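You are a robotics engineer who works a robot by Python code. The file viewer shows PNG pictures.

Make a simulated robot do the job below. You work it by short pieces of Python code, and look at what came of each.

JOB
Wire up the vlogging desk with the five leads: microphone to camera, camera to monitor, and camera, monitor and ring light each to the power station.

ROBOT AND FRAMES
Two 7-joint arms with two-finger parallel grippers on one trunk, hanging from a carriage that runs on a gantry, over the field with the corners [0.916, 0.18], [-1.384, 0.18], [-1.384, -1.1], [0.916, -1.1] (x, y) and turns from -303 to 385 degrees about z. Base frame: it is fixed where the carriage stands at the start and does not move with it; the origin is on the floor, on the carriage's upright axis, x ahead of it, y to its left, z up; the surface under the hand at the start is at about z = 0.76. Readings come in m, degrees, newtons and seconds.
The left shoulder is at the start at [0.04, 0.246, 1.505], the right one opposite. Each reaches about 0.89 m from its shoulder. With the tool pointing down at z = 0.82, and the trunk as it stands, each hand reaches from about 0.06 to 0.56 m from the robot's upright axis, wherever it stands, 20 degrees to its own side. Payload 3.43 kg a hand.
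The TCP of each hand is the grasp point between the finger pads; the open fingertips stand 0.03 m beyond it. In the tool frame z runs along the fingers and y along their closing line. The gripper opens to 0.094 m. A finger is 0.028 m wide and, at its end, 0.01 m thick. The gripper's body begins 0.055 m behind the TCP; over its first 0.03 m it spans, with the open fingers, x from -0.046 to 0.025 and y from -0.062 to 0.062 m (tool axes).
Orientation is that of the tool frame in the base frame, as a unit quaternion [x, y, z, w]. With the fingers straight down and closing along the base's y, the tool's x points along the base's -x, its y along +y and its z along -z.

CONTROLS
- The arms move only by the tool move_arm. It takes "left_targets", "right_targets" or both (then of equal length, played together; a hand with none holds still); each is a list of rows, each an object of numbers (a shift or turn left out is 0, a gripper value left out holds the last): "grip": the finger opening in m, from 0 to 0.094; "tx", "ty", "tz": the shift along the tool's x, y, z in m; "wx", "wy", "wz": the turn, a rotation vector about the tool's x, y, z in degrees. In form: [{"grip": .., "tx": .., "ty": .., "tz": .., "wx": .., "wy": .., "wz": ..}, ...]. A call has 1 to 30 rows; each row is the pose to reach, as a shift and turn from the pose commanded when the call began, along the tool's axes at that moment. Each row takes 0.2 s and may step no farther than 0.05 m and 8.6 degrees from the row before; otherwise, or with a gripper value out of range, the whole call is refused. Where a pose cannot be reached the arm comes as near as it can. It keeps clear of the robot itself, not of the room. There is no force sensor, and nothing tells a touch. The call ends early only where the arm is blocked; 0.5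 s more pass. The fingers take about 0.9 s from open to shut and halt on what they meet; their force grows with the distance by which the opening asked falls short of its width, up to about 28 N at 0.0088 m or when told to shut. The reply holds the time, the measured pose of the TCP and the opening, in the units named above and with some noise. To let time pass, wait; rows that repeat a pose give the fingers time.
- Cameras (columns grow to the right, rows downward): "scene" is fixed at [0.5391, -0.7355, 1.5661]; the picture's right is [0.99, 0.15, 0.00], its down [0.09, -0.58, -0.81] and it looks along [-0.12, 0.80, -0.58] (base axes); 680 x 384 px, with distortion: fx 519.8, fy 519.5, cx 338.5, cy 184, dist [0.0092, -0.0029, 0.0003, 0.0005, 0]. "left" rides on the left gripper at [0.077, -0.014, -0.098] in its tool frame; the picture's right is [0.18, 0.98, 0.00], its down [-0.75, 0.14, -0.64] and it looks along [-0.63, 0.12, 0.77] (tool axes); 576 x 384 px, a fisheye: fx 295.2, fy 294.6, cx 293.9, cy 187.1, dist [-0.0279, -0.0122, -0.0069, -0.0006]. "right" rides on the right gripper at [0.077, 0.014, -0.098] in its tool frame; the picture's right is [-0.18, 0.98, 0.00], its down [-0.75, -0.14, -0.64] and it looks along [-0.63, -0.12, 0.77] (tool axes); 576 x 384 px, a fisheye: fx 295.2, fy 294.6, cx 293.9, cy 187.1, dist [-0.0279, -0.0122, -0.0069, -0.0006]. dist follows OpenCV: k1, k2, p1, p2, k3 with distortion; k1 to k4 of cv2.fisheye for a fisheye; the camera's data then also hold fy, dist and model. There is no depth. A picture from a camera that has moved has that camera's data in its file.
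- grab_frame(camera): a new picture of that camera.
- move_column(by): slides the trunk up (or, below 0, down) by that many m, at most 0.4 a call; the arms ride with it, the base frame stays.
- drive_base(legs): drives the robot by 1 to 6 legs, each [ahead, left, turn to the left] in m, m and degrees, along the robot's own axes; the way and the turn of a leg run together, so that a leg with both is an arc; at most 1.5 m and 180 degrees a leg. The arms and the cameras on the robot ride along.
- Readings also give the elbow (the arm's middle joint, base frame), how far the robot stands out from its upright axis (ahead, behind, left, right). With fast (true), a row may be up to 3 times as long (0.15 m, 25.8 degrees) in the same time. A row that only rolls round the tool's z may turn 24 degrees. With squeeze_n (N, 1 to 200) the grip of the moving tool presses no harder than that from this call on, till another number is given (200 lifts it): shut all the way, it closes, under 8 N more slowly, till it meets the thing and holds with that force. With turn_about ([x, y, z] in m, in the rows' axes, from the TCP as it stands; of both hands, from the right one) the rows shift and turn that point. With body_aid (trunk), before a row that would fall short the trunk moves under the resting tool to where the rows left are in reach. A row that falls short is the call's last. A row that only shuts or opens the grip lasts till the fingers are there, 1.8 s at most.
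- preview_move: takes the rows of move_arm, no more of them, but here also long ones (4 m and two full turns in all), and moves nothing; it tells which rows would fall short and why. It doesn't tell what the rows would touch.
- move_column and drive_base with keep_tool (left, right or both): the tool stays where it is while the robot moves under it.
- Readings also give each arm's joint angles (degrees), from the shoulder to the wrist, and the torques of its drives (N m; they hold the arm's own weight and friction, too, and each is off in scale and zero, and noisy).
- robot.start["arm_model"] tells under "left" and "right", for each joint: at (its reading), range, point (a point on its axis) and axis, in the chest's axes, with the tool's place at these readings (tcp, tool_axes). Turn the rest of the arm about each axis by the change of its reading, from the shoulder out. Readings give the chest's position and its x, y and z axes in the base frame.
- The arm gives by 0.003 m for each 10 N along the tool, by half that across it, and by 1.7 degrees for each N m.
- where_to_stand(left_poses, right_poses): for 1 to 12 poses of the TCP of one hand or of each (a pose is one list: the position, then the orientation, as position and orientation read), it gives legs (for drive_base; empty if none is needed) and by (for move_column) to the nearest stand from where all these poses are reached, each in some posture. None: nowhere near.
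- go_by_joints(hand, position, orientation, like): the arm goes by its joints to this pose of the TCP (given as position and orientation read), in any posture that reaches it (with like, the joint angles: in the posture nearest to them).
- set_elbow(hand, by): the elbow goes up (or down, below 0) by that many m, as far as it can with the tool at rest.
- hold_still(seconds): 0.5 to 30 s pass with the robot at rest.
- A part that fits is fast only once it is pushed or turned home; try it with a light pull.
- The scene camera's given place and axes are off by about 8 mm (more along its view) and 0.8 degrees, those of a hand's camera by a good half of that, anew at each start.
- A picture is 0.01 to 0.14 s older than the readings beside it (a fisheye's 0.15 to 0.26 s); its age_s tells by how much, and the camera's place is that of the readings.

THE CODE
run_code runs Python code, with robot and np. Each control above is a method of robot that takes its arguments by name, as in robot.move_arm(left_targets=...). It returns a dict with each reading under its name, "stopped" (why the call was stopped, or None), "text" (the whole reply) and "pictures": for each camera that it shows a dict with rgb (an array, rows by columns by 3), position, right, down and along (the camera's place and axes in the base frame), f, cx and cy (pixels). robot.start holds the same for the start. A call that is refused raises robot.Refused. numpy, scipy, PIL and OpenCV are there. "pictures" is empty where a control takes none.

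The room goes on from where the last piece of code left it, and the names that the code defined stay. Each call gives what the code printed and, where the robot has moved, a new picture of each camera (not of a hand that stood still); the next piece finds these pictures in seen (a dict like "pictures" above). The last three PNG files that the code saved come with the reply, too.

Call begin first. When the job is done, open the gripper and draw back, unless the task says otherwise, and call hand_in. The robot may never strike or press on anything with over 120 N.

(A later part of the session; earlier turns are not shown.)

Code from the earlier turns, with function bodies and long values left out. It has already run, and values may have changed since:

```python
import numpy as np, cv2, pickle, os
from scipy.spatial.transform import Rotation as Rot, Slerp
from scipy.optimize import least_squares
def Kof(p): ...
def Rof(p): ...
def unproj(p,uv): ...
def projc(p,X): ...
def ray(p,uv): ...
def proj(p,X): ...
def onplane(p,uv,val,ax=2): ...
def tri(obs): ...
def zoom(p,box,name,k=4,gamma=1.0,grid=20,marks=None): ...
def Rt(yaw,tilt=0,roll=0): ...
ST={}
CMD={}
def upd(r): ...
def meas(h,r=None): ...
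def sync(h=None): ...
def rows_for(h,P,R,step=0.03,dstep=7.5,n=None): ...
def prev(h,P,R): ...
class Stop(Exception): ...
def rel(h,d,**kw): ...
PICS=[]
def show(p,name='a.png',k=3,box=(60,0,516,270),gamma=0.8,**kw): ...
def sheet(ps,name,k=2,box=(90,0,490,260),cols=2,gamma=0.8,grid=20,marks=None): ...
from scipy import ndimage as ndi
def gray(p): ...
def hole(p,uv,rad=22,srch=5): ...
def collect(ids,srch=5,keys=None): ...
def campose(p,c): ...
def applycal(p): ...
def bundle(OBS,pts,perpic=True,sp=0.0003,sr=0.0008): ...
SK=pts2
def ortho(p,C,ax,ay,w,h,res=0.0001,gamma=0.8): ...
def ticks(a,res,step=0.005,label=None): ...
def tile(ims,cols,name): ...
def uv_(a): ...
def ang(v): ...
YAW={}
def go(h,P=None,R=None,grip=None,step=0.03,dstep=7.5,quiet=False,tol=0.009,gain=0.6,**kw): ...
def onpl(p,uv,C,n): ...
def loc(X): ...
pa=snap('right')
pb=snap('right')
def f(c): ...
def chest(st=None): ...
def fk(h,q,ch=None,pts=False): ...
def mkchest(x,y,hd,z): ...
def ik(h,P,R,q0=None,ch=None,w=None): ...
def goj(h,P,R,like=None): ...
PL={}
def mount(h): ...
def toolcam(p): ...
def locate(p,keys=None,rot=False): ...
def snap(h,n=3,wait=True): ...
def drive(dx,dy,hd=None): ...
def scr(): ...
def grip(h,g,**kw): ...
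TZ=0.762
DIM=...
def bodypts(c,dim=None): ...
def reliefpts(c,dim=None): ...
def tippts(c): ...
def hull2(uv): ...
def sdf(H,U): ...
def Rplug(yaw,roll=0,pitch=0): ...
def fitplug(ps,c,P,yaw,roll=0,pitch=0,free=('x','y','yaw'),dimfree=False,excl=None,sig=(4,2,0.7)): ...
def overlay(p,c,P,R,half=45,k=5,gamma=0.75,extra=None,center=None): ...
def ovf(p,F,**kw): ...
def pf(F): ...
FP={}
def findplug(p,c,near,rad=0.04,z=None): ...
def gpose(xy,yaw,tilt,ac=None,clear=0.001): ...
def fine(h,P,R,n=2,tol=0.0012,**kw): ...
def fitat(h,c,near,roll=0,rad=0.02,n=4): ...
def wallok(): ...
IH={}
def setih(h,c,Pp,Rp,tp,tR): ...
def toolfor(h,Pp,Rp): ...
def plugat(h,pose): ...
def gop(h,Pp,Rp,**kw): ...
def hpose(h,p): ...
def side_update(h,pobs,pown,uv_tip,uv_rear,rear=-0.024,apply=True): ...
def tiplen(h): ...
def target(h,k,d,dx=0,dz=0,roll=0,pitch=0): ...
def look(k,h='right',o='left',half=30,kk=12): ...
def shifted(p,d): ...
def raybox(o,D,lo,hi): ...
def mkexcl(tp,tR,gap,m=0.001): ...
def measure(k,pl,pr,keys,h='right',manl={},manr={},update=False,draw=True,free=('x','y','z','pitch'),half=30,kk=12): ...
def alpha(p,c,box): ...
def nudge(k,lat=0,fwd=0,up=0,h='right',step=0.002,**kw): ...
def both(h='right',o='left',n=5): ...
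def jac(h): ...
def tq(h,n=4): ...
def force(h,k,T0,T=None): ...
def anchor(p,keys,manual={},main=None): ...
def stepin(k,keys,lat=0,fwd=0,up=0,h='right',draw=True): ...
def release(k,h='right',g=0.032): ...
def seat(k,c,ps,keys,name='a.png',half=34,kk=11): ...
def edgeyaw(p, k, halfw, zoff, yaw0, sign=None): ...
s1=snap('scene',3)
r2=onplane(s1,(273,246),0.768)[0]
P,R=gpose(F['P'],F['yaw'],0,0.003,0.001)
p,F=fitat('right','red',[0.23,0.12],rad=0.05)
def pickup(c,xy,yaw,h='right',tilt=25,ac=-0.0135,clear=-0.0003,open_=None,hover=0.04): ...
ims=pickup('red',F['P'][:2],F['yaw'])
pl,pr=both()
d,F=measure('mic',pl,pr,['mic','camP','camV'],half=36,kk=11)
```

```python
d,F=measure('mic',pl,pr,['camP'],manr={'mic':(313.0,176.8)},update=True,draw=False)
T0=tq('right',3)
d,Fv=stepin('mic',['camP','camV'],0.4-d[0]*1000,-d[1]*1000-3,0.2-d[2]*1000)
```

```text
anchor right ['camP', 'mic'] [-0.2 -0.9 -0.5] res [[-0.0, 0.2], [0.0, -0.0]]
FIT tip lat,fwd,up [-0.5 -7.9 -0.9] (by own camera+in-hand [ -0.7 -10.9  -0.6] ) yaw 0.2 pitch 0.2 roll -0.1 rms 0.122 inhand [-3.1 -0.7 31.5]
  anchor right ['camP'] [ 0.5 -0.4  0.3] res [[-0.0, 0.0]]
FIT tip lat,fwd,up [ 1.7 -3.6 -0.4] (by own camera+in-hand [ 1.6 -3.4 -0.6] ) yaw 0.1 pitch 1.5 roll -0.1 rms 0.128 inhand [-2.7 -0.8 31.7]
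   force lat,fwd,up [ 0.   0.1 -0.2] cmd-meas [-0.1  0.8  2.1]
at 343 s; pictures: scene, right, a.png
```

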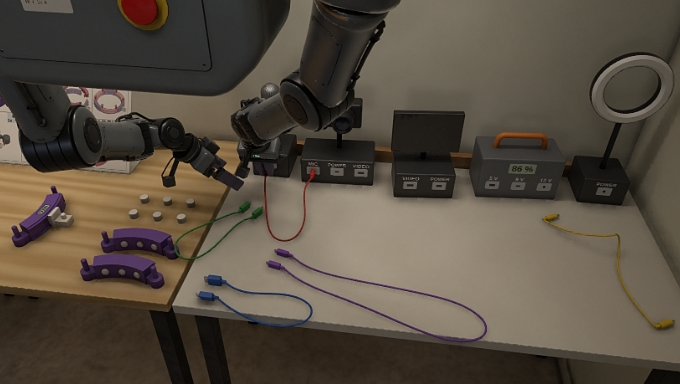

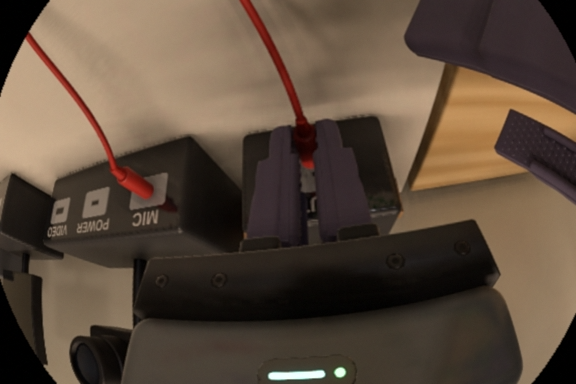

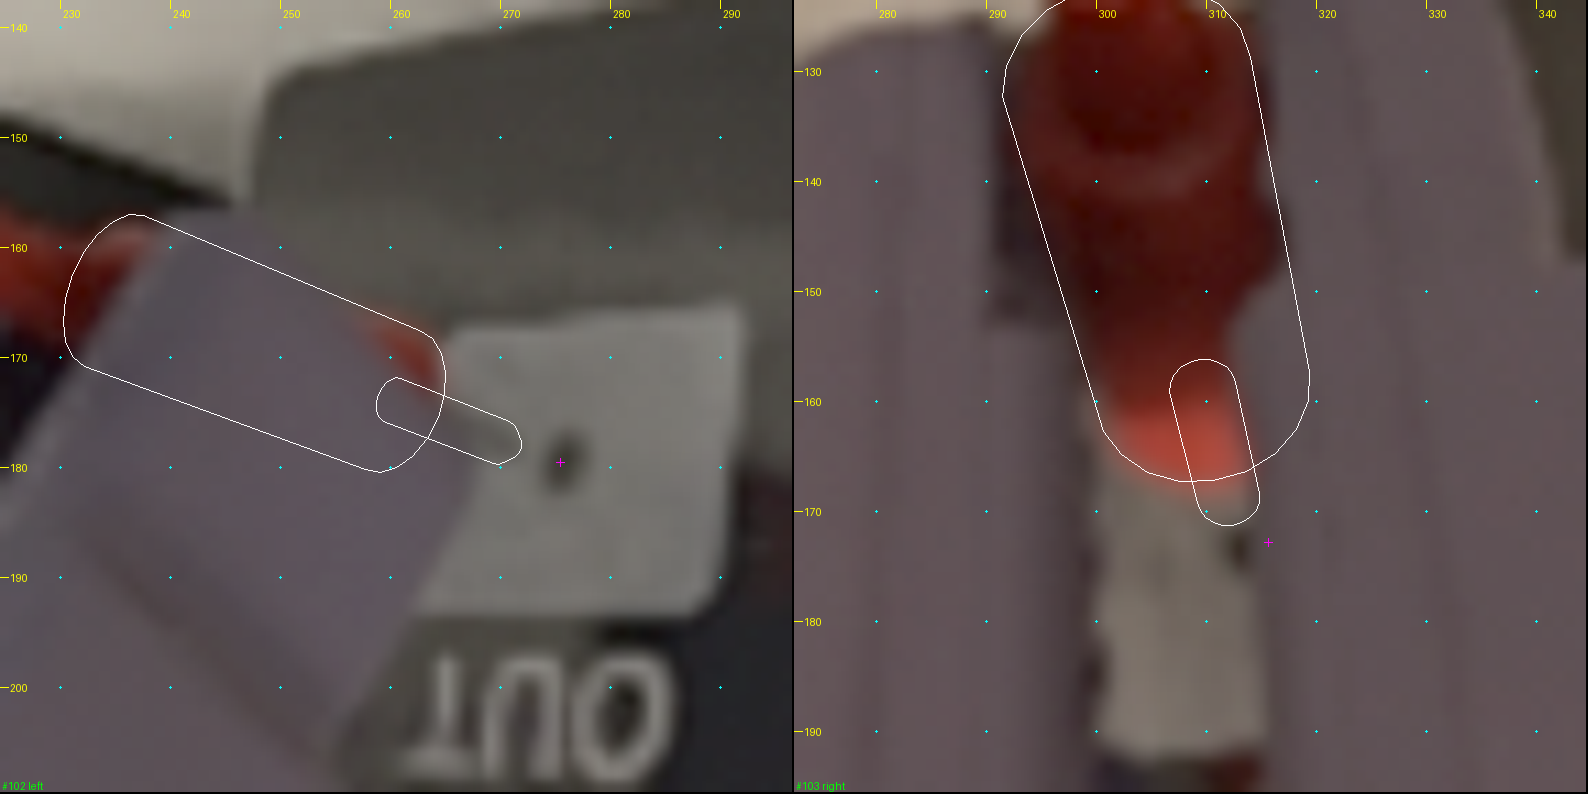

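```python
d,Fv=stepin('mic',['camP'],-1.0,1.5,0.3,draw=False)
d,Fv=stepin('mic',['camP'],np.clip(0.7-d[0]*1000,-0.6,0.6)*0.7,3.5,0,draw=False)
d,Fv=stepin('mic',['camP'],0,3,0)
```

```text
anchor right ['camP'] [-0.   0.2  0.2] res [[0.0, 0.0]]
FIT tip lat,fwd,up [ 0.2 -2.6 -0.6] (by own camera+in-hand [ 0.2 -2.2 -1.1] ) yaw 0.1 pitch 1.6 roll -0.1 rms 0.129 inhand [-2.6 -0.7 31.4]
   force lat,fwd,up [ 0.1 -0.4  0.8] cmd-meas [-0.3  1.7  2.7]
  anchor right ['camP'] [ 0.4 -0.3  0.2] res [[-0.0, 0.0]]
FIT tip lat,fwd,up [0.4 1.  1.5] (by own camera+in-hand [0.5 1.3 0.4] ) yaw 0.1 pitch 3.3 roll -0.1 rms 0.133 inhand [-2.7 -0.7 31.7]
   force lat,fwd,up [-0.1  0.6 -0.7] cmd-meas [0.2 1.2 1.2]
  anchor right ['camP'] [-0.1 -0.1 -0.4] res [[0.0, -0.0]]
FIT tip lat,fwd,up [0.9 4.1 0.3] (by own camera+in-hand [ 0.9  4.1 -0.7] ) yaw 0.0 pitch 3.3 roll -0.2 rms 0.133 inhand [-2.9 -0.8 32. ]
   force lat,fwd,up [-2.2  1.7  2.2] cmd-meas [-0.5  1.5  1.5]
at 350 s; pictures: scene, right, a.png
```

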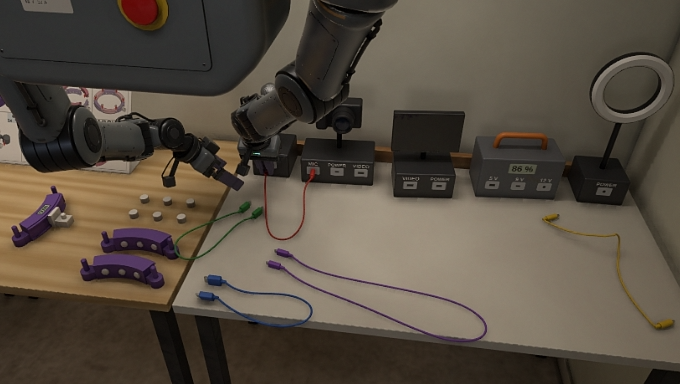

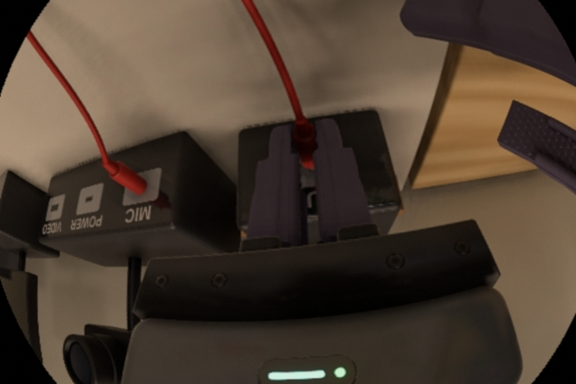

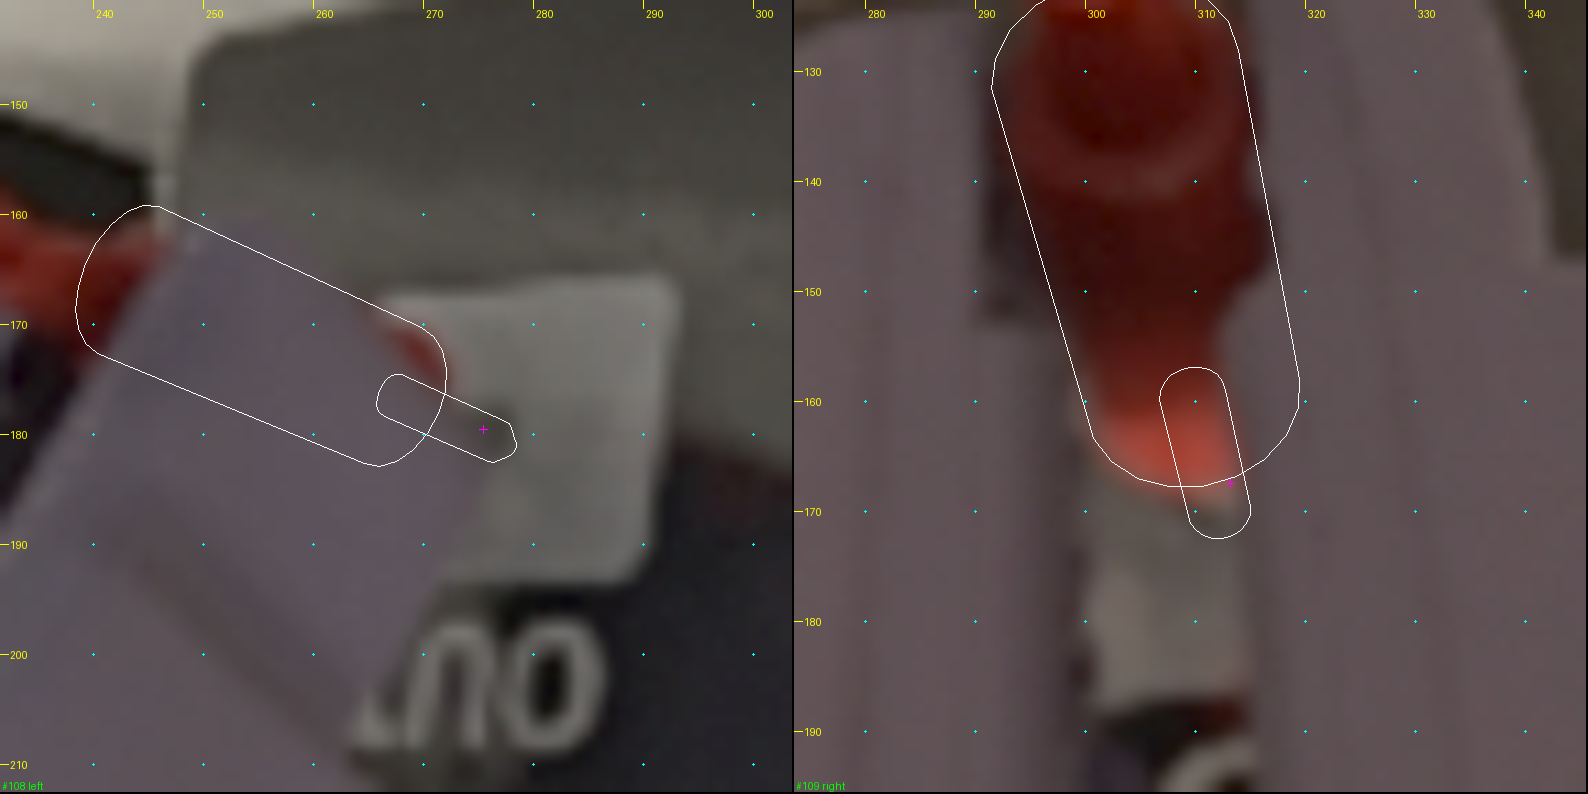

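```python
def quietstep(k,keys,lat,fwd,up,h='right',draw=False):
    import io,contextlib
    buf=io.StringIO()
    with contextlib.redirect_stdout(buf): d,Fv=stepin(k,keys,lat,fwd,up,h,draw)
    print('step %.1f'%fwd,'tip',(d*1000).round(1),'F',Fv.round(1),'tcp',PICS[-1]['tp']); return d,Fv
def pushhome(k,keys,fmax=15,n=9,st=2.5,h='right',full=None):
    for i in range(n):
        d,Fv=quietstep(k,keys,0,st,0,h,draw=True)
        if Fv[1]>fmax: break
    return d,Fv
d,Fv=pushhome('mic',['camP'],15,7)
```

```text
step 2.5 tip [0.9 4.9 0.4] F [-1.6  4.7  1.4] tcp [0.2102 0.3246 0.8296]
step 2.5 tip [0.8 8.4 0.3] F [-0.9  4.7 -1.1] tcp [0.2096 0.3279 0.8292]
step 2.5 tip [0.2 8.7 0.5] F [-2.3  7.3 -3. ] tcp [0.209  0.3282 0.8288]
step 2.5 tip [-0.   8.7  1.3] F [-3.  10.9 -5.3] tcp [0.2089 0.3304 0.8295]
step 2.5 tip [ 0.2 11.   1.7] F [-0.9  9.5 -1.7] tcp [0.2093 0.3322 0.8281]
step 2.5 tip [ 0.2 12.8  1.5] F [-2.6 11.  -3.9] tcp [0.209  0.3344 0.829 ]
step 2.5 tip [ 0.2 13.1  1.7] F [-4.5 18.3 -8.9] tcp [0.2091 0.3347 0.8284]
at 365 s; pictures: scene, right, a.png
```

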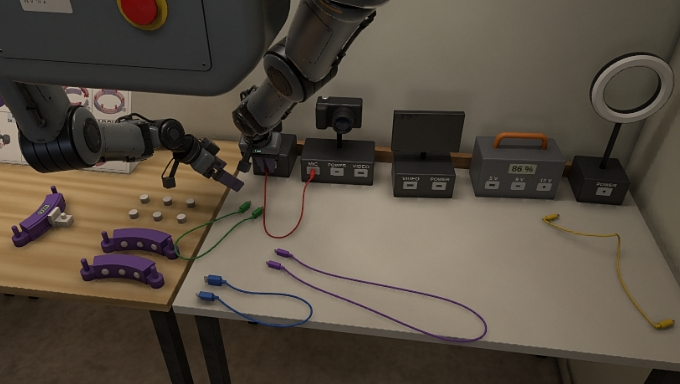

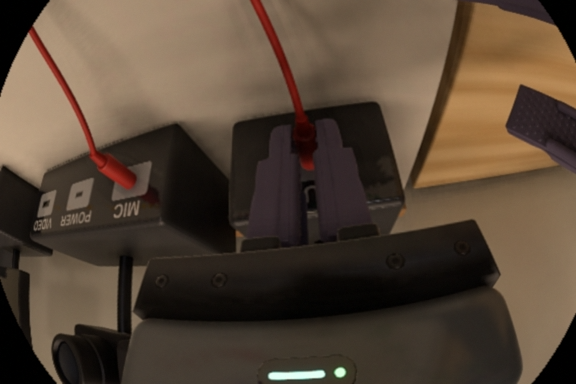

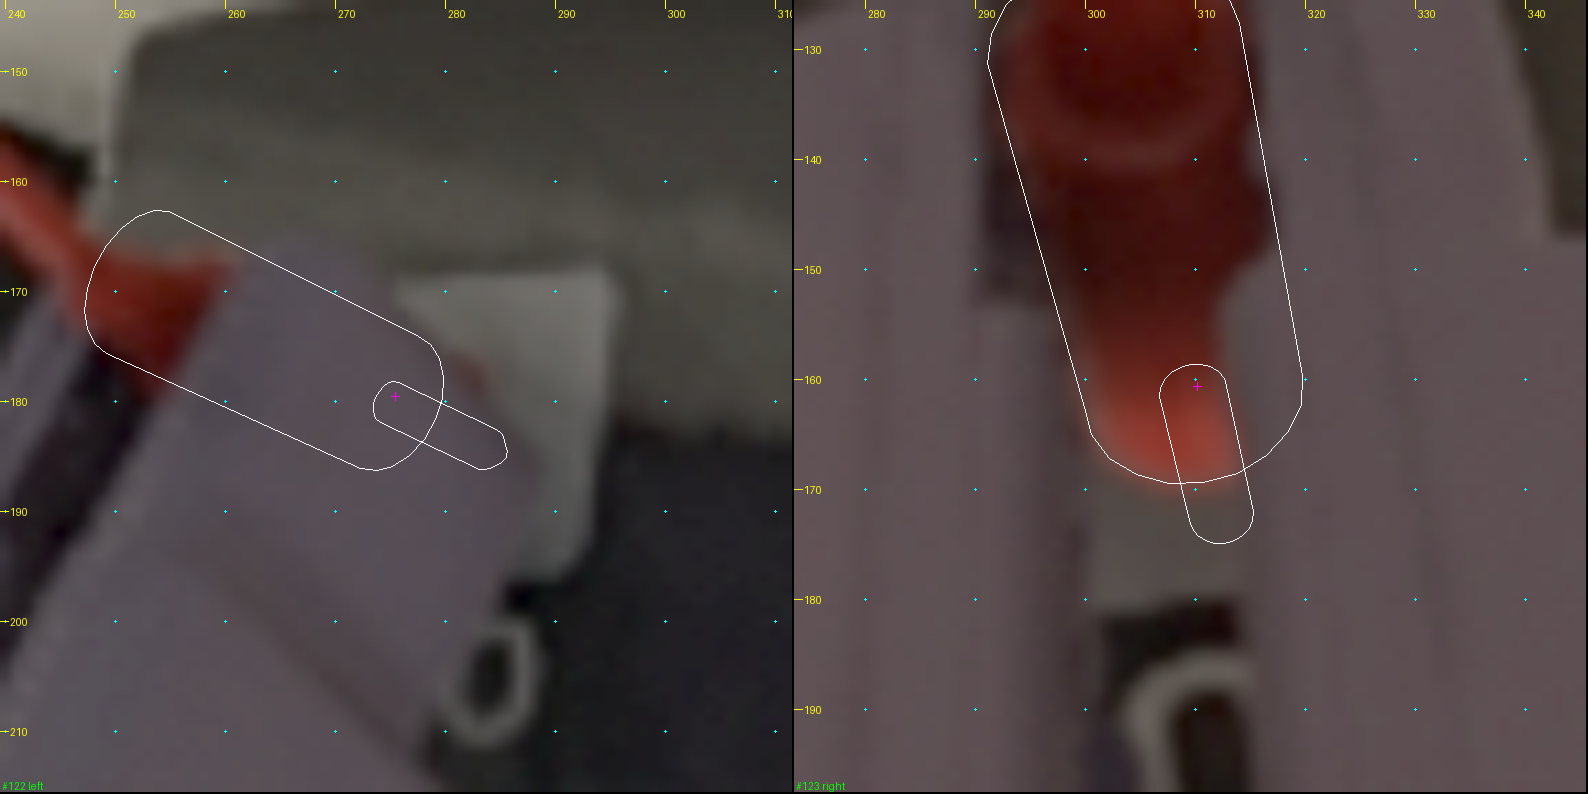

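```python
quietstep('mic',['camP'],0,-9,0); quietstep('mic',['camP'],0,-3,0)
nudge('mic',0,2.5,0); release('mic')
pl,pr=both(); seat('mic','red',[pl,pr],['camP'])
```

```text
step -9.0 tip [ 0.3 14.3  0.8] F [ 1.7 -2.8  4.4] tcp [0.2091 0.3345 0.8307]
step -3.0 tip [ 0.  13.1  0.9] F [ 2.3 -6.9  5.2] tcp [0.2092 0.3336 0.8306]
right gap 0.0318 pos [0.2104 0.3319 0.8306] tq [14.82, -7.35, 2.09, 6.67, 0.72, 0.16, 0.14]
  no anchor left
  anchor right ['camP'] [0.2 0.2 0.6] res [[-0.0, 0.0]]
at 374 s; pictures: scene, right, a.png
```

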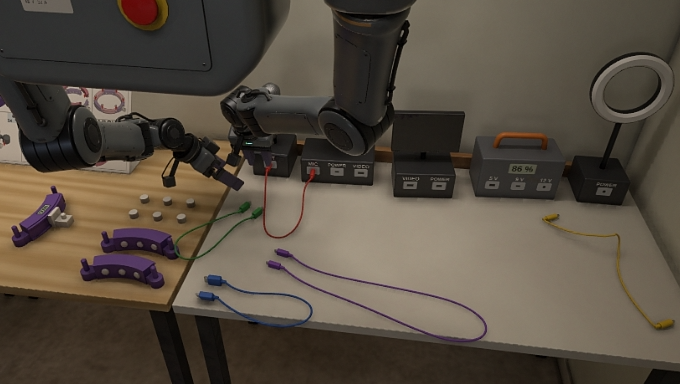

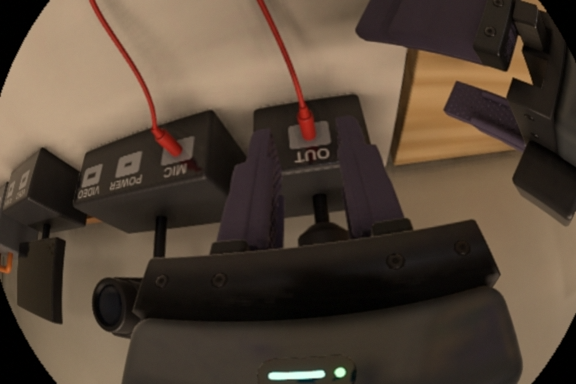

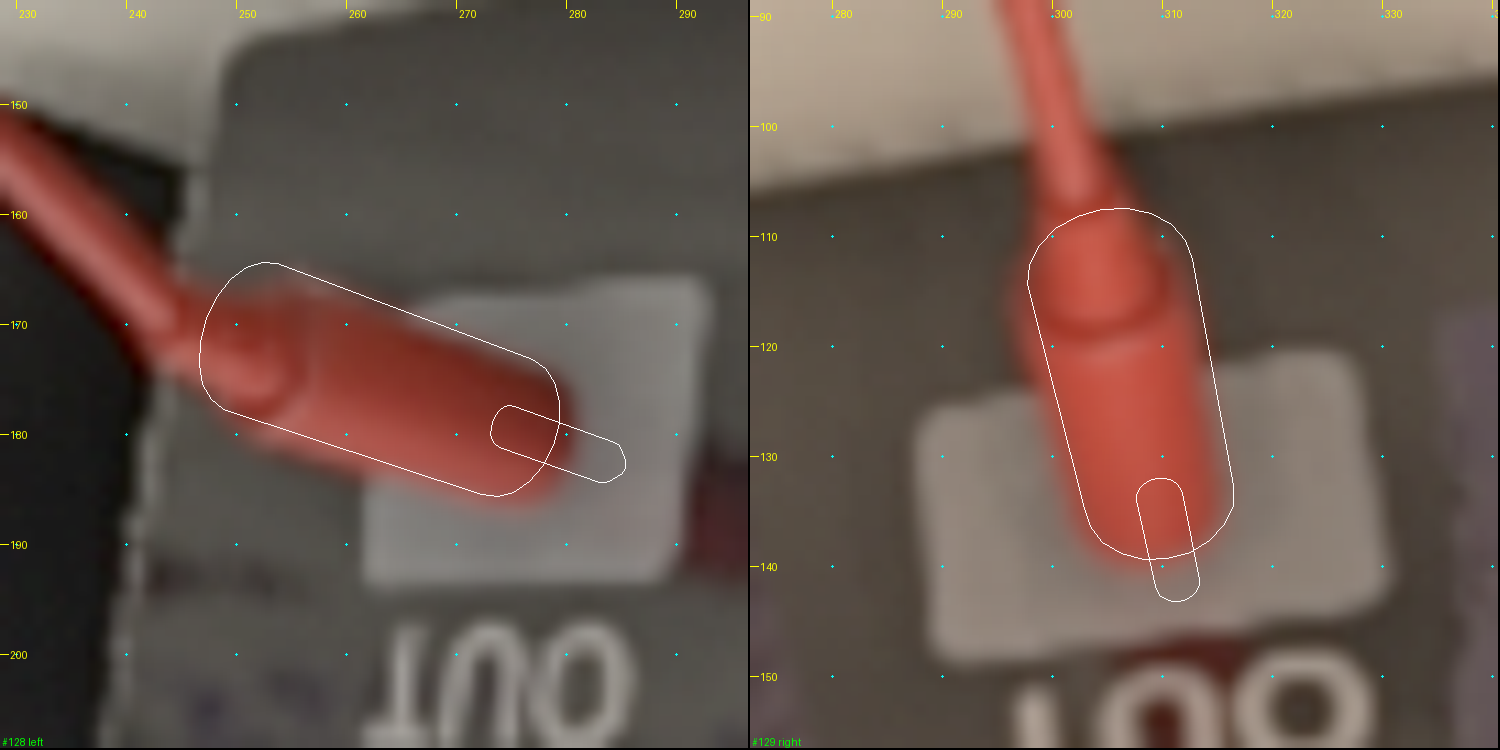

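```python
go('left',[0.03,0.16,0.94],Rt(60,20))
go('right',[0.36,0.2,0.93],Rt(100,15))
drive(-0.02,-0.15)
goj('right',[0.36,0.03,0.93],Rt(100,15))
goj('left',[0.05,0.0,0.95],Rt(45,20))
go('left',[0.12,-0.05,0.83],Rt(0,35)); pa=snap('left',6)
go('left',[0.02,0.0,0.93],Rt(45,20))
go('right',[0.20,-0.10,0.82],Rt(100,25),grip=0.094); pb=snap('right',6)
go('right',[0.22,-0.05,0.82],Rt(170,0)); pc=snap('right',6)
ims=[]
for n in('b1','b2'):
    F0=FP[n]; F=fitplug([pa,pb,pc,PL['blue']],'blue',F0['P'],179,90,free=('x','y','z','yaw','roll','pitch'),dimfree=True); pf(F); FP[n]=F
    ims+=[ovf(q,F,half=40,k=6) for q in(pa,pb,pc)]
tile(ims,3,'a.png')
```

```text
left at [0.0304 0.1597 0.9372] err mm [ 0.4 -0.3 -2.8] deg [-0.06 -0.14  0.18] gap 0.0936 q [-19.9, -10.0, 12.6, 108.8, -29.4, -70.6, -16.1]
right at [0.3625 0.2004 0.9287] err mm [ 2.5  0.4 -1.3] deg [ 0.17  0.02 -0.1 ] gap 0.0318 q [-1.9, 15.0, -27.7, 98.3, -25.7, -73.5, 46.1]
base [0.2204, -0.3448, 89.7] None L [0.0114 0.0142 0.9368] R [0.3425 0.0536 0.9271] [0.433, 0.112, 0.314, 0.394]
right goj at [0.3602 0.03   0.9306] err [0.2 0.  0.6] q [-12.0, 8.8, -21.9, 103.9, -0.7, -74.8, 13.7] wanted [-12.   9. -22. 104.   1. -75.  13.]
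Traceback (most recent call last):
  File "code61", line 6, in <module>
    goj('left',[0.05,0.0,0.95],Rt(45,20))
    ~~~^^^^^^^^^^^^^^^^^^^^^^^^^^^^^^^^^^
  File "code19", line 25, in goj
    r=upd(robot.go_by_joints(hand=h,position=[float(v) for v in P],orientation=[float(v) for v in Rot.from_matrix(R).as_quat()],like=[float(v) for v in q]))
          ~~~~~~~~~~~~~~~~~~^^^^^^^^^^^^^^^^^^^^^^^^^^^^^^^^^^^^^^^^^^^^^^^^^^^^^^^^^^^^^^^^^^^^^^^^^^^^^^^^^^^^^^^^^^^^^^^^^^^^^^^^^^^^^^^^^^^^^^^^^^^^^^^
Refused: it found no way there; nothing moved
at 381 s; pictures: scene, right, left
```

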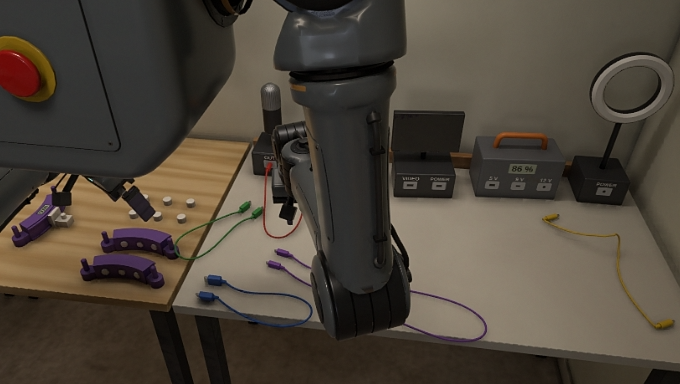

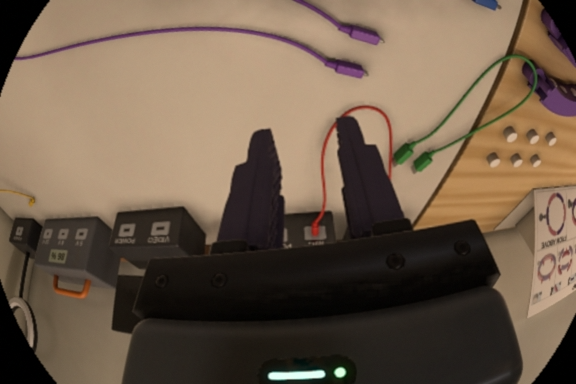

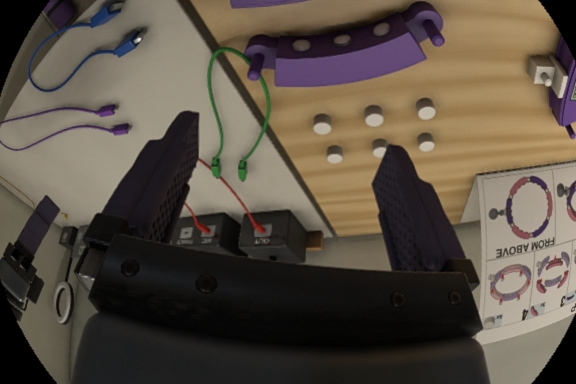

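```python
go('left',[-0.05,0.03,0.98],Rt(80,15))
go('right',[0.20,-0.09,0.82],Rt(100,25),grip=0.094); pb=snap('right',6)
go('right',[0.17,-0.06,0.825],Rt(30,10)); pa=snap('right',6)
go('right',[0.19,-0.05,0.82],Rt(100,0),quiet=True)
go('right',[0.19,-0.05,0.82],Rt(178,0)); pc=snap('right',6)
ims=[]
for n in('b1','b2'):
    F0=FP[n]; F=fitplug([pa,pb,pc,PL['blue']],'blue',F0['P'],179,90,free=('x','y','z','yaw','roll','pitch'),dimfree=True); pf(F); FP[n]=F
    ims+=[ovf(q,F,half=40,k=6) for q in(pa,pb,pc)]
tile(ims,3,'a.png')
```

```text
left at [-0.0497  0.0322  0.9806] err mm [0.3 2.2 0.6] deg [-0.08 -0.08  0.09] gap 0.0936 q [-15.3, -9.6, 16.1, 114.0, -20.6, -83.0, -7.4]
right at [ 0.1997 -0.0906  0.821 ] err mm [-0.3 -0.6  1. ] deg [ 0.18 -0.09 -0.13] gap 0.0938 q [-7.9, 6.1, -63.8, 78.3, 37.1, -47.1, 20.4]
right at [ 0.1697 -0.0596  0.825 ] err mm [-0.3  0.4  0. ] deg [-0.16 -0.01 -0.24] gap 0.0938 q [3.4, -8.4, -59.7, 62.0, 36.0, -73.0, 85.5]
right at [ 0.1902 -0.0477  0.8217] err mm [0.2 2.3 1.7] deg [ 0.11 -0.23  0.28] gap 0.0938 q [16.2, 3.6, -61.1, 65.7, -40.3, -65.3, 8.8]
blue [ 0.1849 -0.0273  0.7712] yaw 178.2 roll 91.5 pitch -1.6 dim [26.2 20.6 10.3] rms 0.226
blue [ 0.1839 -0.0721  0.7731] yaw 178.4 roll 69.3 pitch -1.4 dim [26.2 20.  11.6] rms 0.211
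at 395 s; pictures: scene, right, left, a.png
```

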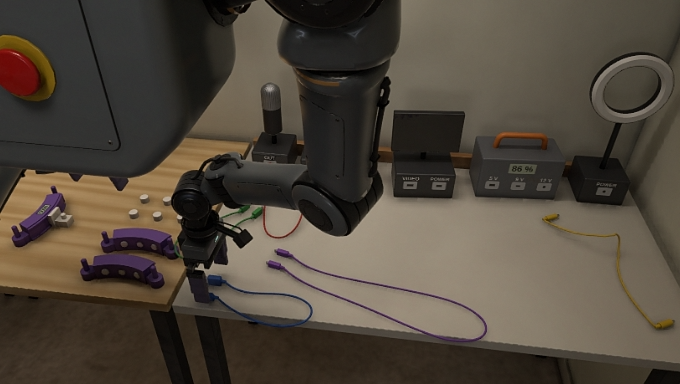

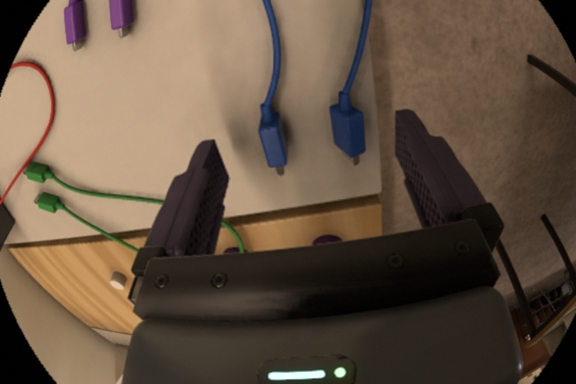

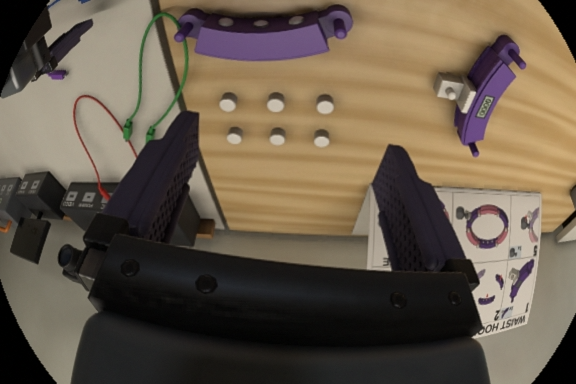

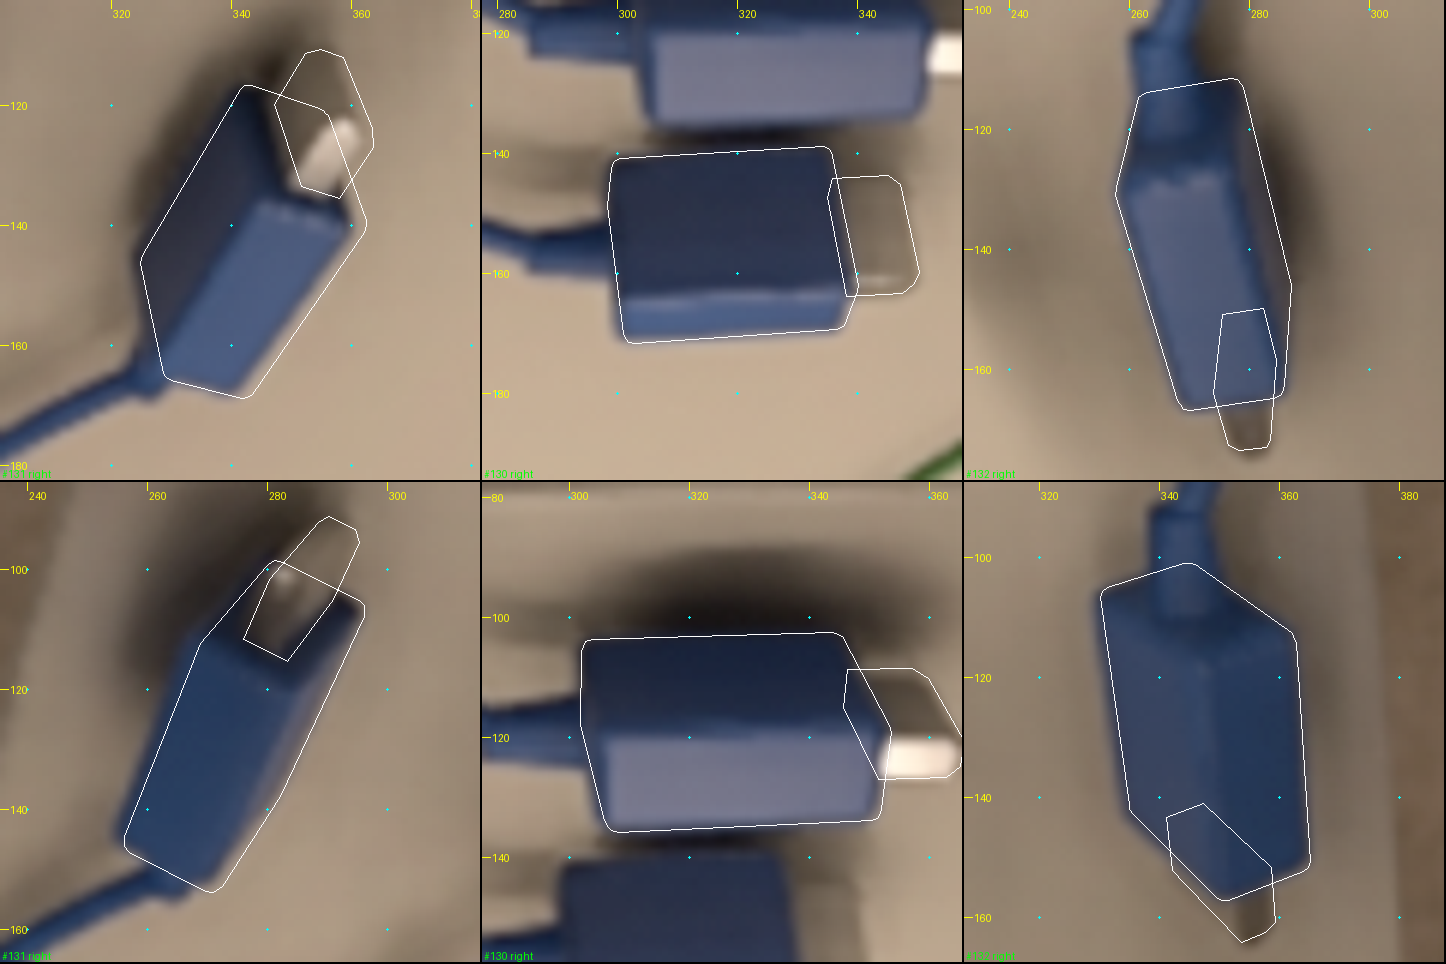

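```python
go('right',[0.28,-0.03,0.92],Rt(160,0))
go('right',[0.42,0.0,0.93],Rt(150,0),grip=0.0); grip('right',0); grip('right',0.03)
b2=FP['b2']['P']
print(ik('left',np.array([b2[0],b2[1],0.80]),Rt(178.4,0)))
go('left',[0.12,-0.05,0.95],Rt(130,0),grip=0.04)
go('left',[b2[0],b2[1],0.84],Rt(178.4,0))
p=snap('left',4); F=fitplug([p],'blue',b2,178.4,69,free=('x','y','yaw')); pf(F); tile([ovf(p,F)],1,'a.png')
```

```text
right at [ 0.2787 -0.0326  0.9185] err mm [-1.3 -2.6 -1.5] deg [-0.19  0.27 -0.15] gap 0.0938 q [-2.3, 2.3, -23.9, 92.4, -64.2, -88.5, 17.9]
right at [0.4225 0.0018 0.9307] err mm [2.5 1.8 0.7] deg [-0.02  0.36 -0.02] gap 0.0 q [-6.9, -3.2, 6.9, 98.1, -67.6, -92.3, -0.1]
right gap 0.0 pos [0.4223 0.0017 0.9307] tq [6.64, -0.15, -0.32, 8.22, -0.03, -0.06, 0.13]
right gap 0.0302 pos [0.4223 0.0017 0.9307] tq [6.69, -0.39, 0.2, 8.31, 0.03, -0.04, 0.09]
(array([-10.0985,  -1.5486, -35.3872,  76.6001,  19.3018, -68.0964, 105.6642]), np.float64(0.001008161693306639), np.float64(0.000391626708761112))
left at [ 0.119  -0.0468  0.9502] err mm [-1.   3.2  0.2] deg [-0.1   0.05  0.05] gap 0.0399 q [-13.3, 9.9, -32.7, 109.8, 16.3, -93.5, 58.2]
left at [ 0.1843 -0.0759  0.84  ] err mm [ 0.4 -3.8  0. ] deg [-0.23  0.12  0.11] gap 0.0399 q [-12.6, -3.1, -36.8, 84.4, 36.9, -73.2, 89.2]
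blue [ 0.1843 -0.0738  0.7731] yaw 178.3 roll 69.0 pitch 0.0 dim [27.  20.3 11. ] rms 0.070
at 404 s; pictures: scene, right, left, a.png
```

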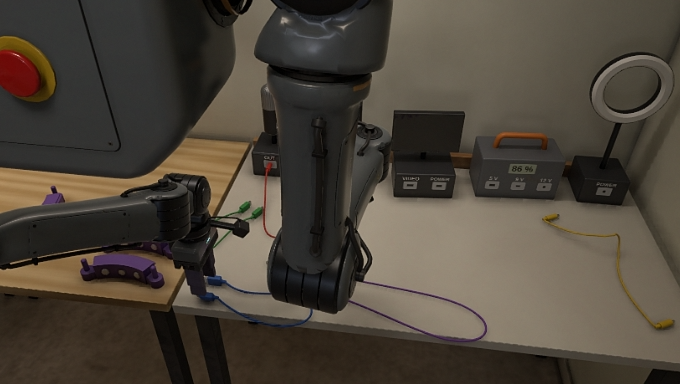

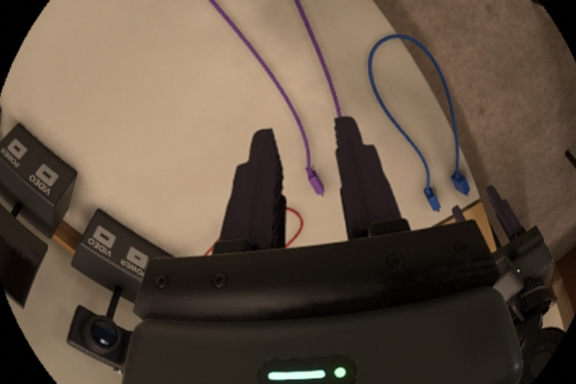

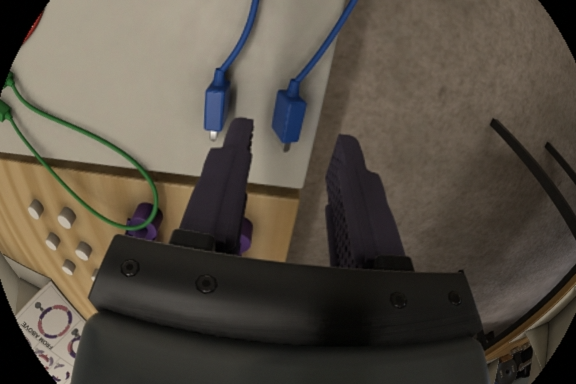

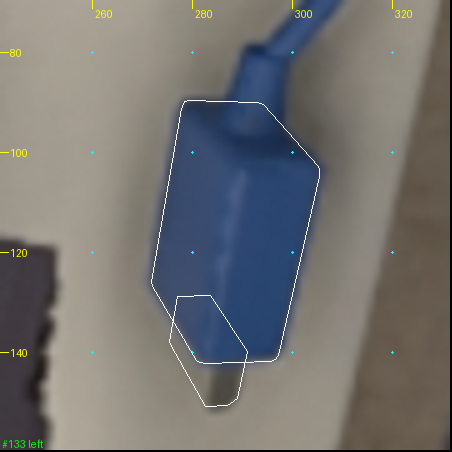

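```python
def edgepose(Pc,yaw,roll,depth):
    # grip a plug standing on its narrow side; fingertips 'depth' below the plug's centre (along the tool)
    R=Rt(yaw,0,roll); return np.array(Pc)+R[:,2]*(depth-0.029),R
P,R=edgepose([F['P'][0],-0.073,0.7725],178.4,-15,0.001)
go('left',P-R[:,2]*0.02,R,grip=0.032); fine('left',P,R,step=0.005); grip('left',0)
IH['left']=dict(c='blue',t=np.array([0,0,0.028]),R=Rt(0,0).T@Rplug(0,90))
go('left',P+[0,0,0.03],Rt(178.4,0),step=0.008); pl=snap('left',4)
go('left',[0.14,-0.17,0.85],Rt(190,0),step=0.015)
tile([overlay(pl,'blue',*plugat('left',(pl['tp'],pl['tR'])))],1,'a.png')
```

```text
left at [ 0.1856 -0.085   0.8201] err mm [1.6 0.4 1.2] deg [-0.06 -0.15  0.08] gap 0.0319 q [-18.8, -0.7, -39.0, 84.6, 34.8, -52.0, 93.9]
left fine [ 0.1838 -0.0799  0.8006] [-0.3  0.3  1.1] [-17.7, -2.0, -37.0, 79.9, 31.7, -48.7, 95.4]
left gap 0.0109 pos [ 0.1838 -0.0795  0.8006] tq [1.7, -5.54, -2.03, 7.98, 0.07, 0.21, 0.01]
left at [ 0.1846 -0.081   0.8282] err mm [ 0.5 -0.8 -1.3] deg [-0.22  0.35 -0.12] gap 0.0108 q [-13.3, -3.4, -36.2, 83.0, 35.2, -71.1, 90.2]
left at [ 0.1384 -0.1682  0.8495] err mm [-1.6  1.8 -0.5] deg [ 0.11  0.01 -0.13] gap 0.0108 q [-28.3, 3.4, -36.2, 98.9, 41.0, -68.7, 95.3]
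at 412 s; pictures: scene, left, a.png
```

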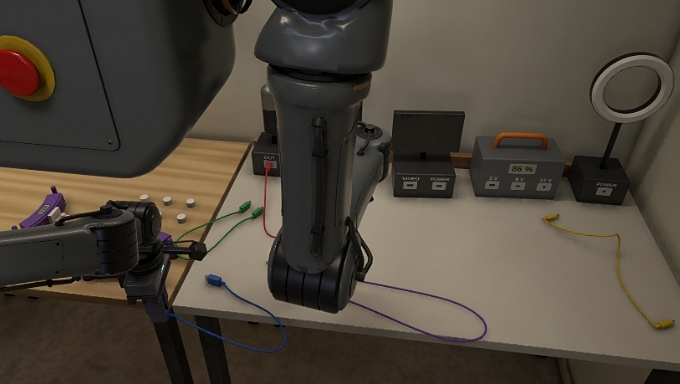

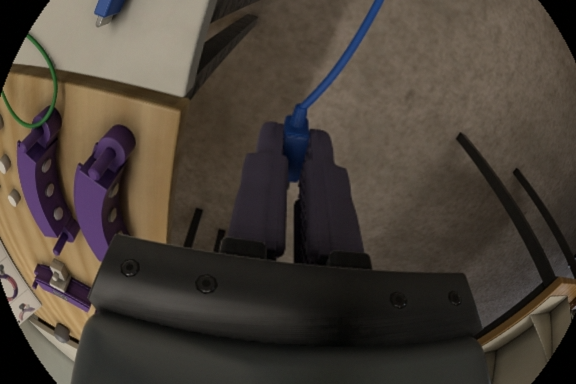

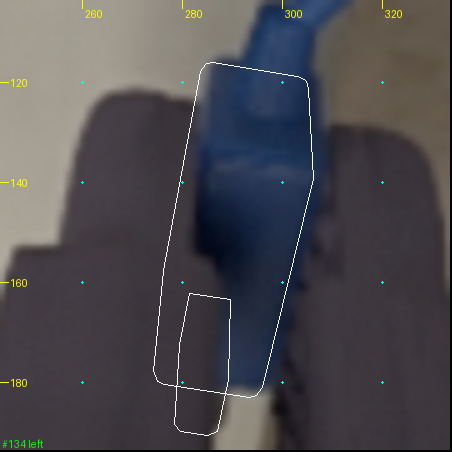

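```python
print(ik('right',np.array([0.185,-0.025,0.80]),Rt(155,0)))
goj('right',[0.36,0.0,0.92],Rt(150,0))
go('right',[0.195,-0.025,0.84],Rt(155,0),grip=0.045)
p,F=fitat('right','blue',[0.185,-0.027],90); tile([ovf(p,F)],1,'a.png')
```

```text
(array([  5.0554,  -6.2411, -44.4648,  59.9771,   2.3526, -67.9317, -22.8675]), np.float64(0.0006577828440929234), np.float64(0.00024760628696943003))
right goj at [0.36   0.0008 0.9206] err [0.  0.8 0.6] q [-9.9, 2.8, -15.2, 99.4, -18.8, -89.1, -26.2] wanted [-10.   4. -18. 100.  -6. -89. -36.]
right at [ 0.1971 -0.0227  0.8397] err mm [ 2.1  2.3 -0.3] deg [-0.19 -0.31 -0.07] gap 0.0448 q [4.0, -1.3, -44.8, 71.9, -8.0, -75.8, -13.0]
blue [ 0.1862 -0.0276  0.7722] yaw 166.0 roll 90.0 pitch 0.0 dim [27.  20.3 11. ] rms 0.104
at 416 s; pictures: scene, right, a.png
```

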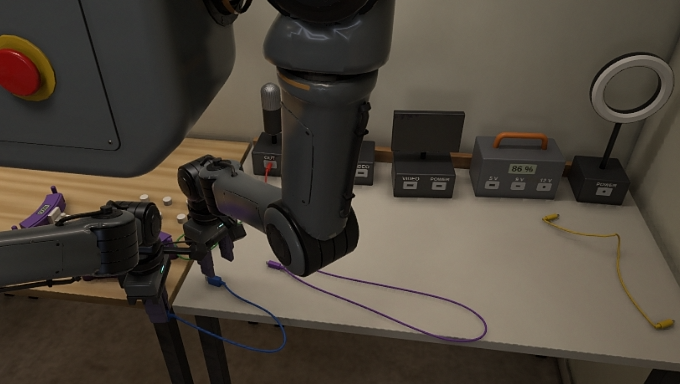

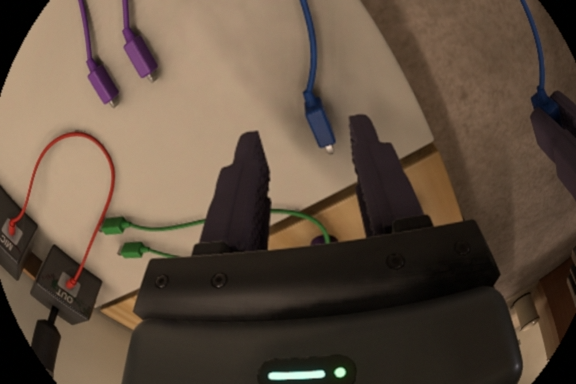

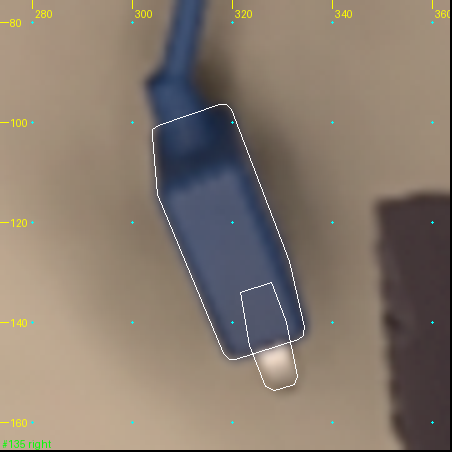

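```python
def go2(Pl,Rl,Pr,Rr,step=0.02,dstep=6):
    n=max(len(rows_for('left',Pl,Rl,step,dstep)),len(rows_for('right',Pr,Rr,step,dstep)))
    r=upd(robot.move_arm(left_targets=rows_for('left',Pl,Rl,n=n),right_targets=rows_for('right',Pr,Rr,n=n))); bad=r['stopped'] or 'out of reach' in r['text']
    for h,P,R in(('left',Pl,Rl),('right',Pr,Rr)):
        pm,Rm=meas(h); e=pm-P; ew=Rot.from_matrix(Rm@R.T).as_rotvec(degrees=True); CMD[h]=(np.array(P)+.6*e,Rot.from_rotvec(.6*ew,degrees=True).as_matrix()@R)
        print(h,'at',pm,(e*1000).round(1),r[h+'_finger_gap'],r[h+'_joint angles']); bad=bad or np.linalg.norm(e)>0.009
    if bad: print(r['text']); sync(); raise Stop()
P,R=edgepose(F['P'],F['yaw'],0,0.001)
go('right',P+[0,0,0.02],R,grip=0.032); fine('right',P,R,step=0.005); grip('right',0)
IH['right']=dict(c='blue',t=np.array([0,0,0.028]),R=Rt(0,0).T@Rplug(0,90))
go2([0.14,-0.17,0.92],Rt(185,0),[0.19,-0.02,0.92],Rt(160,0))
go2([0.12,-0.11,0.93],Rt(140,0),[0.30,-0.01,0.93],Rt(115,0))
go2([0.12,-0.02,0.93],Rt(100,0),[0.32,-0.0,0.93],Rt(85,0))
```

```text
right at [ 0.1862 -0.029   0.8216] err mm [-0.  -1.4  1.4] deg [ 0.23 -0.03  0.08] gap 0.0322 q [6.5, -1.6, -48.2, 66.7, -11.6, -71.8, -17.5]
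right fine [ 0.1855 -0.0274  0.8   ] [-0.7  0.2 -0.1] [8.3, -3.1, -49.0, 60.2, -10.7, -67.4, -17.8]
right gap 0.011 pos [ 0.1855 -0.0275  0.7999] tq [8.18, -7.57, 1.23, 8.12, 0.01, -0.11, 0.11]
left at [ 0.1423 -0.1707  0.9195] [ 2.3 -0.7 -0.5] 0.0108 [-17.8, 17.4, -56.9, 111.0, 60.1, -83.6, 94.3]
right at [ 0.1896 -0.0202  0.921 ] [-0.4 -0.2  1. ] 0.011 [1.3, -1.4, -41.4, 87.2, -13.4, -88.9, -15.6]
left at [ 0.1202 -0.1101  0.9311] [ 0.2 -0.1  1.1] 0.0108 [-17.8, 16.0, -43.1, 112.1, 35.4, -88.1, 60.4]
right at [ 0.3002 -0.0113  0.9295] [ 0.2 -1.3 -0.5] 0.011 [-7.1, 4.5, -30.6, 99.3, 2.7, -91.1, 2.8]
left at [ 0.1201 -0.02    0.9285] [ 0.1  0.  -1.5] 0.0108 [-10.8, 5.7, -28.5, 102.7, 13.0, -90.4, 26.4]
right at [0.3213 0.001  0.929 ] [ 1.3  1.  -1. ] 0.011 [-6.7, 4.0, -29.3, 98.7, 15.0, -91.0, 18.9]
at 426 s; pictures: scene, right, left
```

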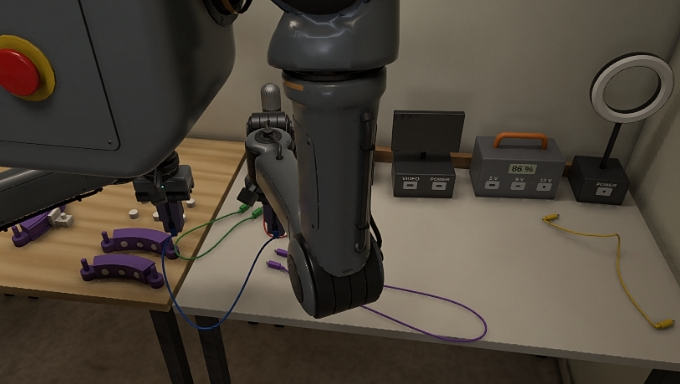

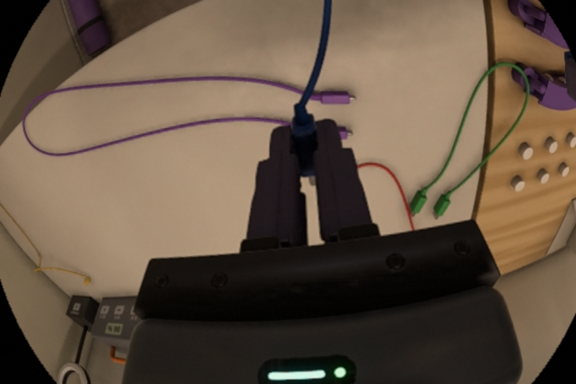

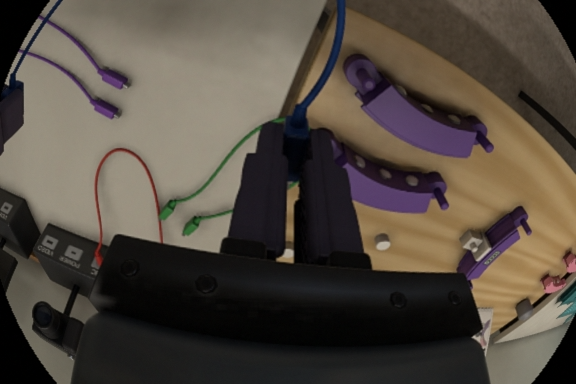

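```python
drive(0.30,0.15)
def laydown(h,xy,yaw,roll,hover=0.03):
    c=IH[h]['c']; W,T=DIM[c][1:3]; a=np.radians(abs(roll)); R=Rt(yaw,0,roll); depth=0.029-IH[h]['t'][2]
    hz=max(W/2*np.cos(a)+T/2*np.sin(a),depth*np.cos(a)+(T/2+0.009)*np.sin(a))+0.0003
    P=np.array([xy[0],xy[1],TZ+hz])-R@IH[h]['t']
    go(h,P+[0,0,hover],R,step=0.015,dstep=6); fine(h,P,R,step=0.005); p0=snap(h,2)
    g=ST[h+'_finger_gap']
    go(h,P+[0,0,0.002],R,grip=g+0.006,quiet=True); upd(robot.hold_still(seconds=0.5)); p1=snap(h,2)
    go(h,P+[0,0,0.003]-R[:,2]*0.022,R,step=0.004,quiet=True); p2=snap(h,2)
    go(h,[xy[0],xy[1],0.84],Rt(yaw,10),grip=0.05,quiet=True); p3=snap(h,4)
    return [p0,p1,p2,p3]
ps=laydown('right',[0.61,0.22],90,42)
sheet(ps,'a.png',3,(240,70,370,200),4,0.7,0)
```

```text
base [0.5211, -0.1932, 89.6] None L [0.4156 0.1291 0.9286] R [0.6155 0.1506 0.9294] [0.397, 0.094, 0.331, 0.32]
right at [0.6297 0.2192 0.8231] err mm [ 1.  -0.8 -1.2] deg [-0.01 -0.16 -0.26] gap 0.011 q [15.1, -2.7, 21.7, 41.5, -60.9, -53.7, 31.7]
right fine [0.6299 0.221  0.7956] [1.2 1.  1.3] [20.2, -0.6, 20.4, 27.5, -52.7, -48.0, 21.7]
at 442 s; pictures: scene, right, left, a.png
```

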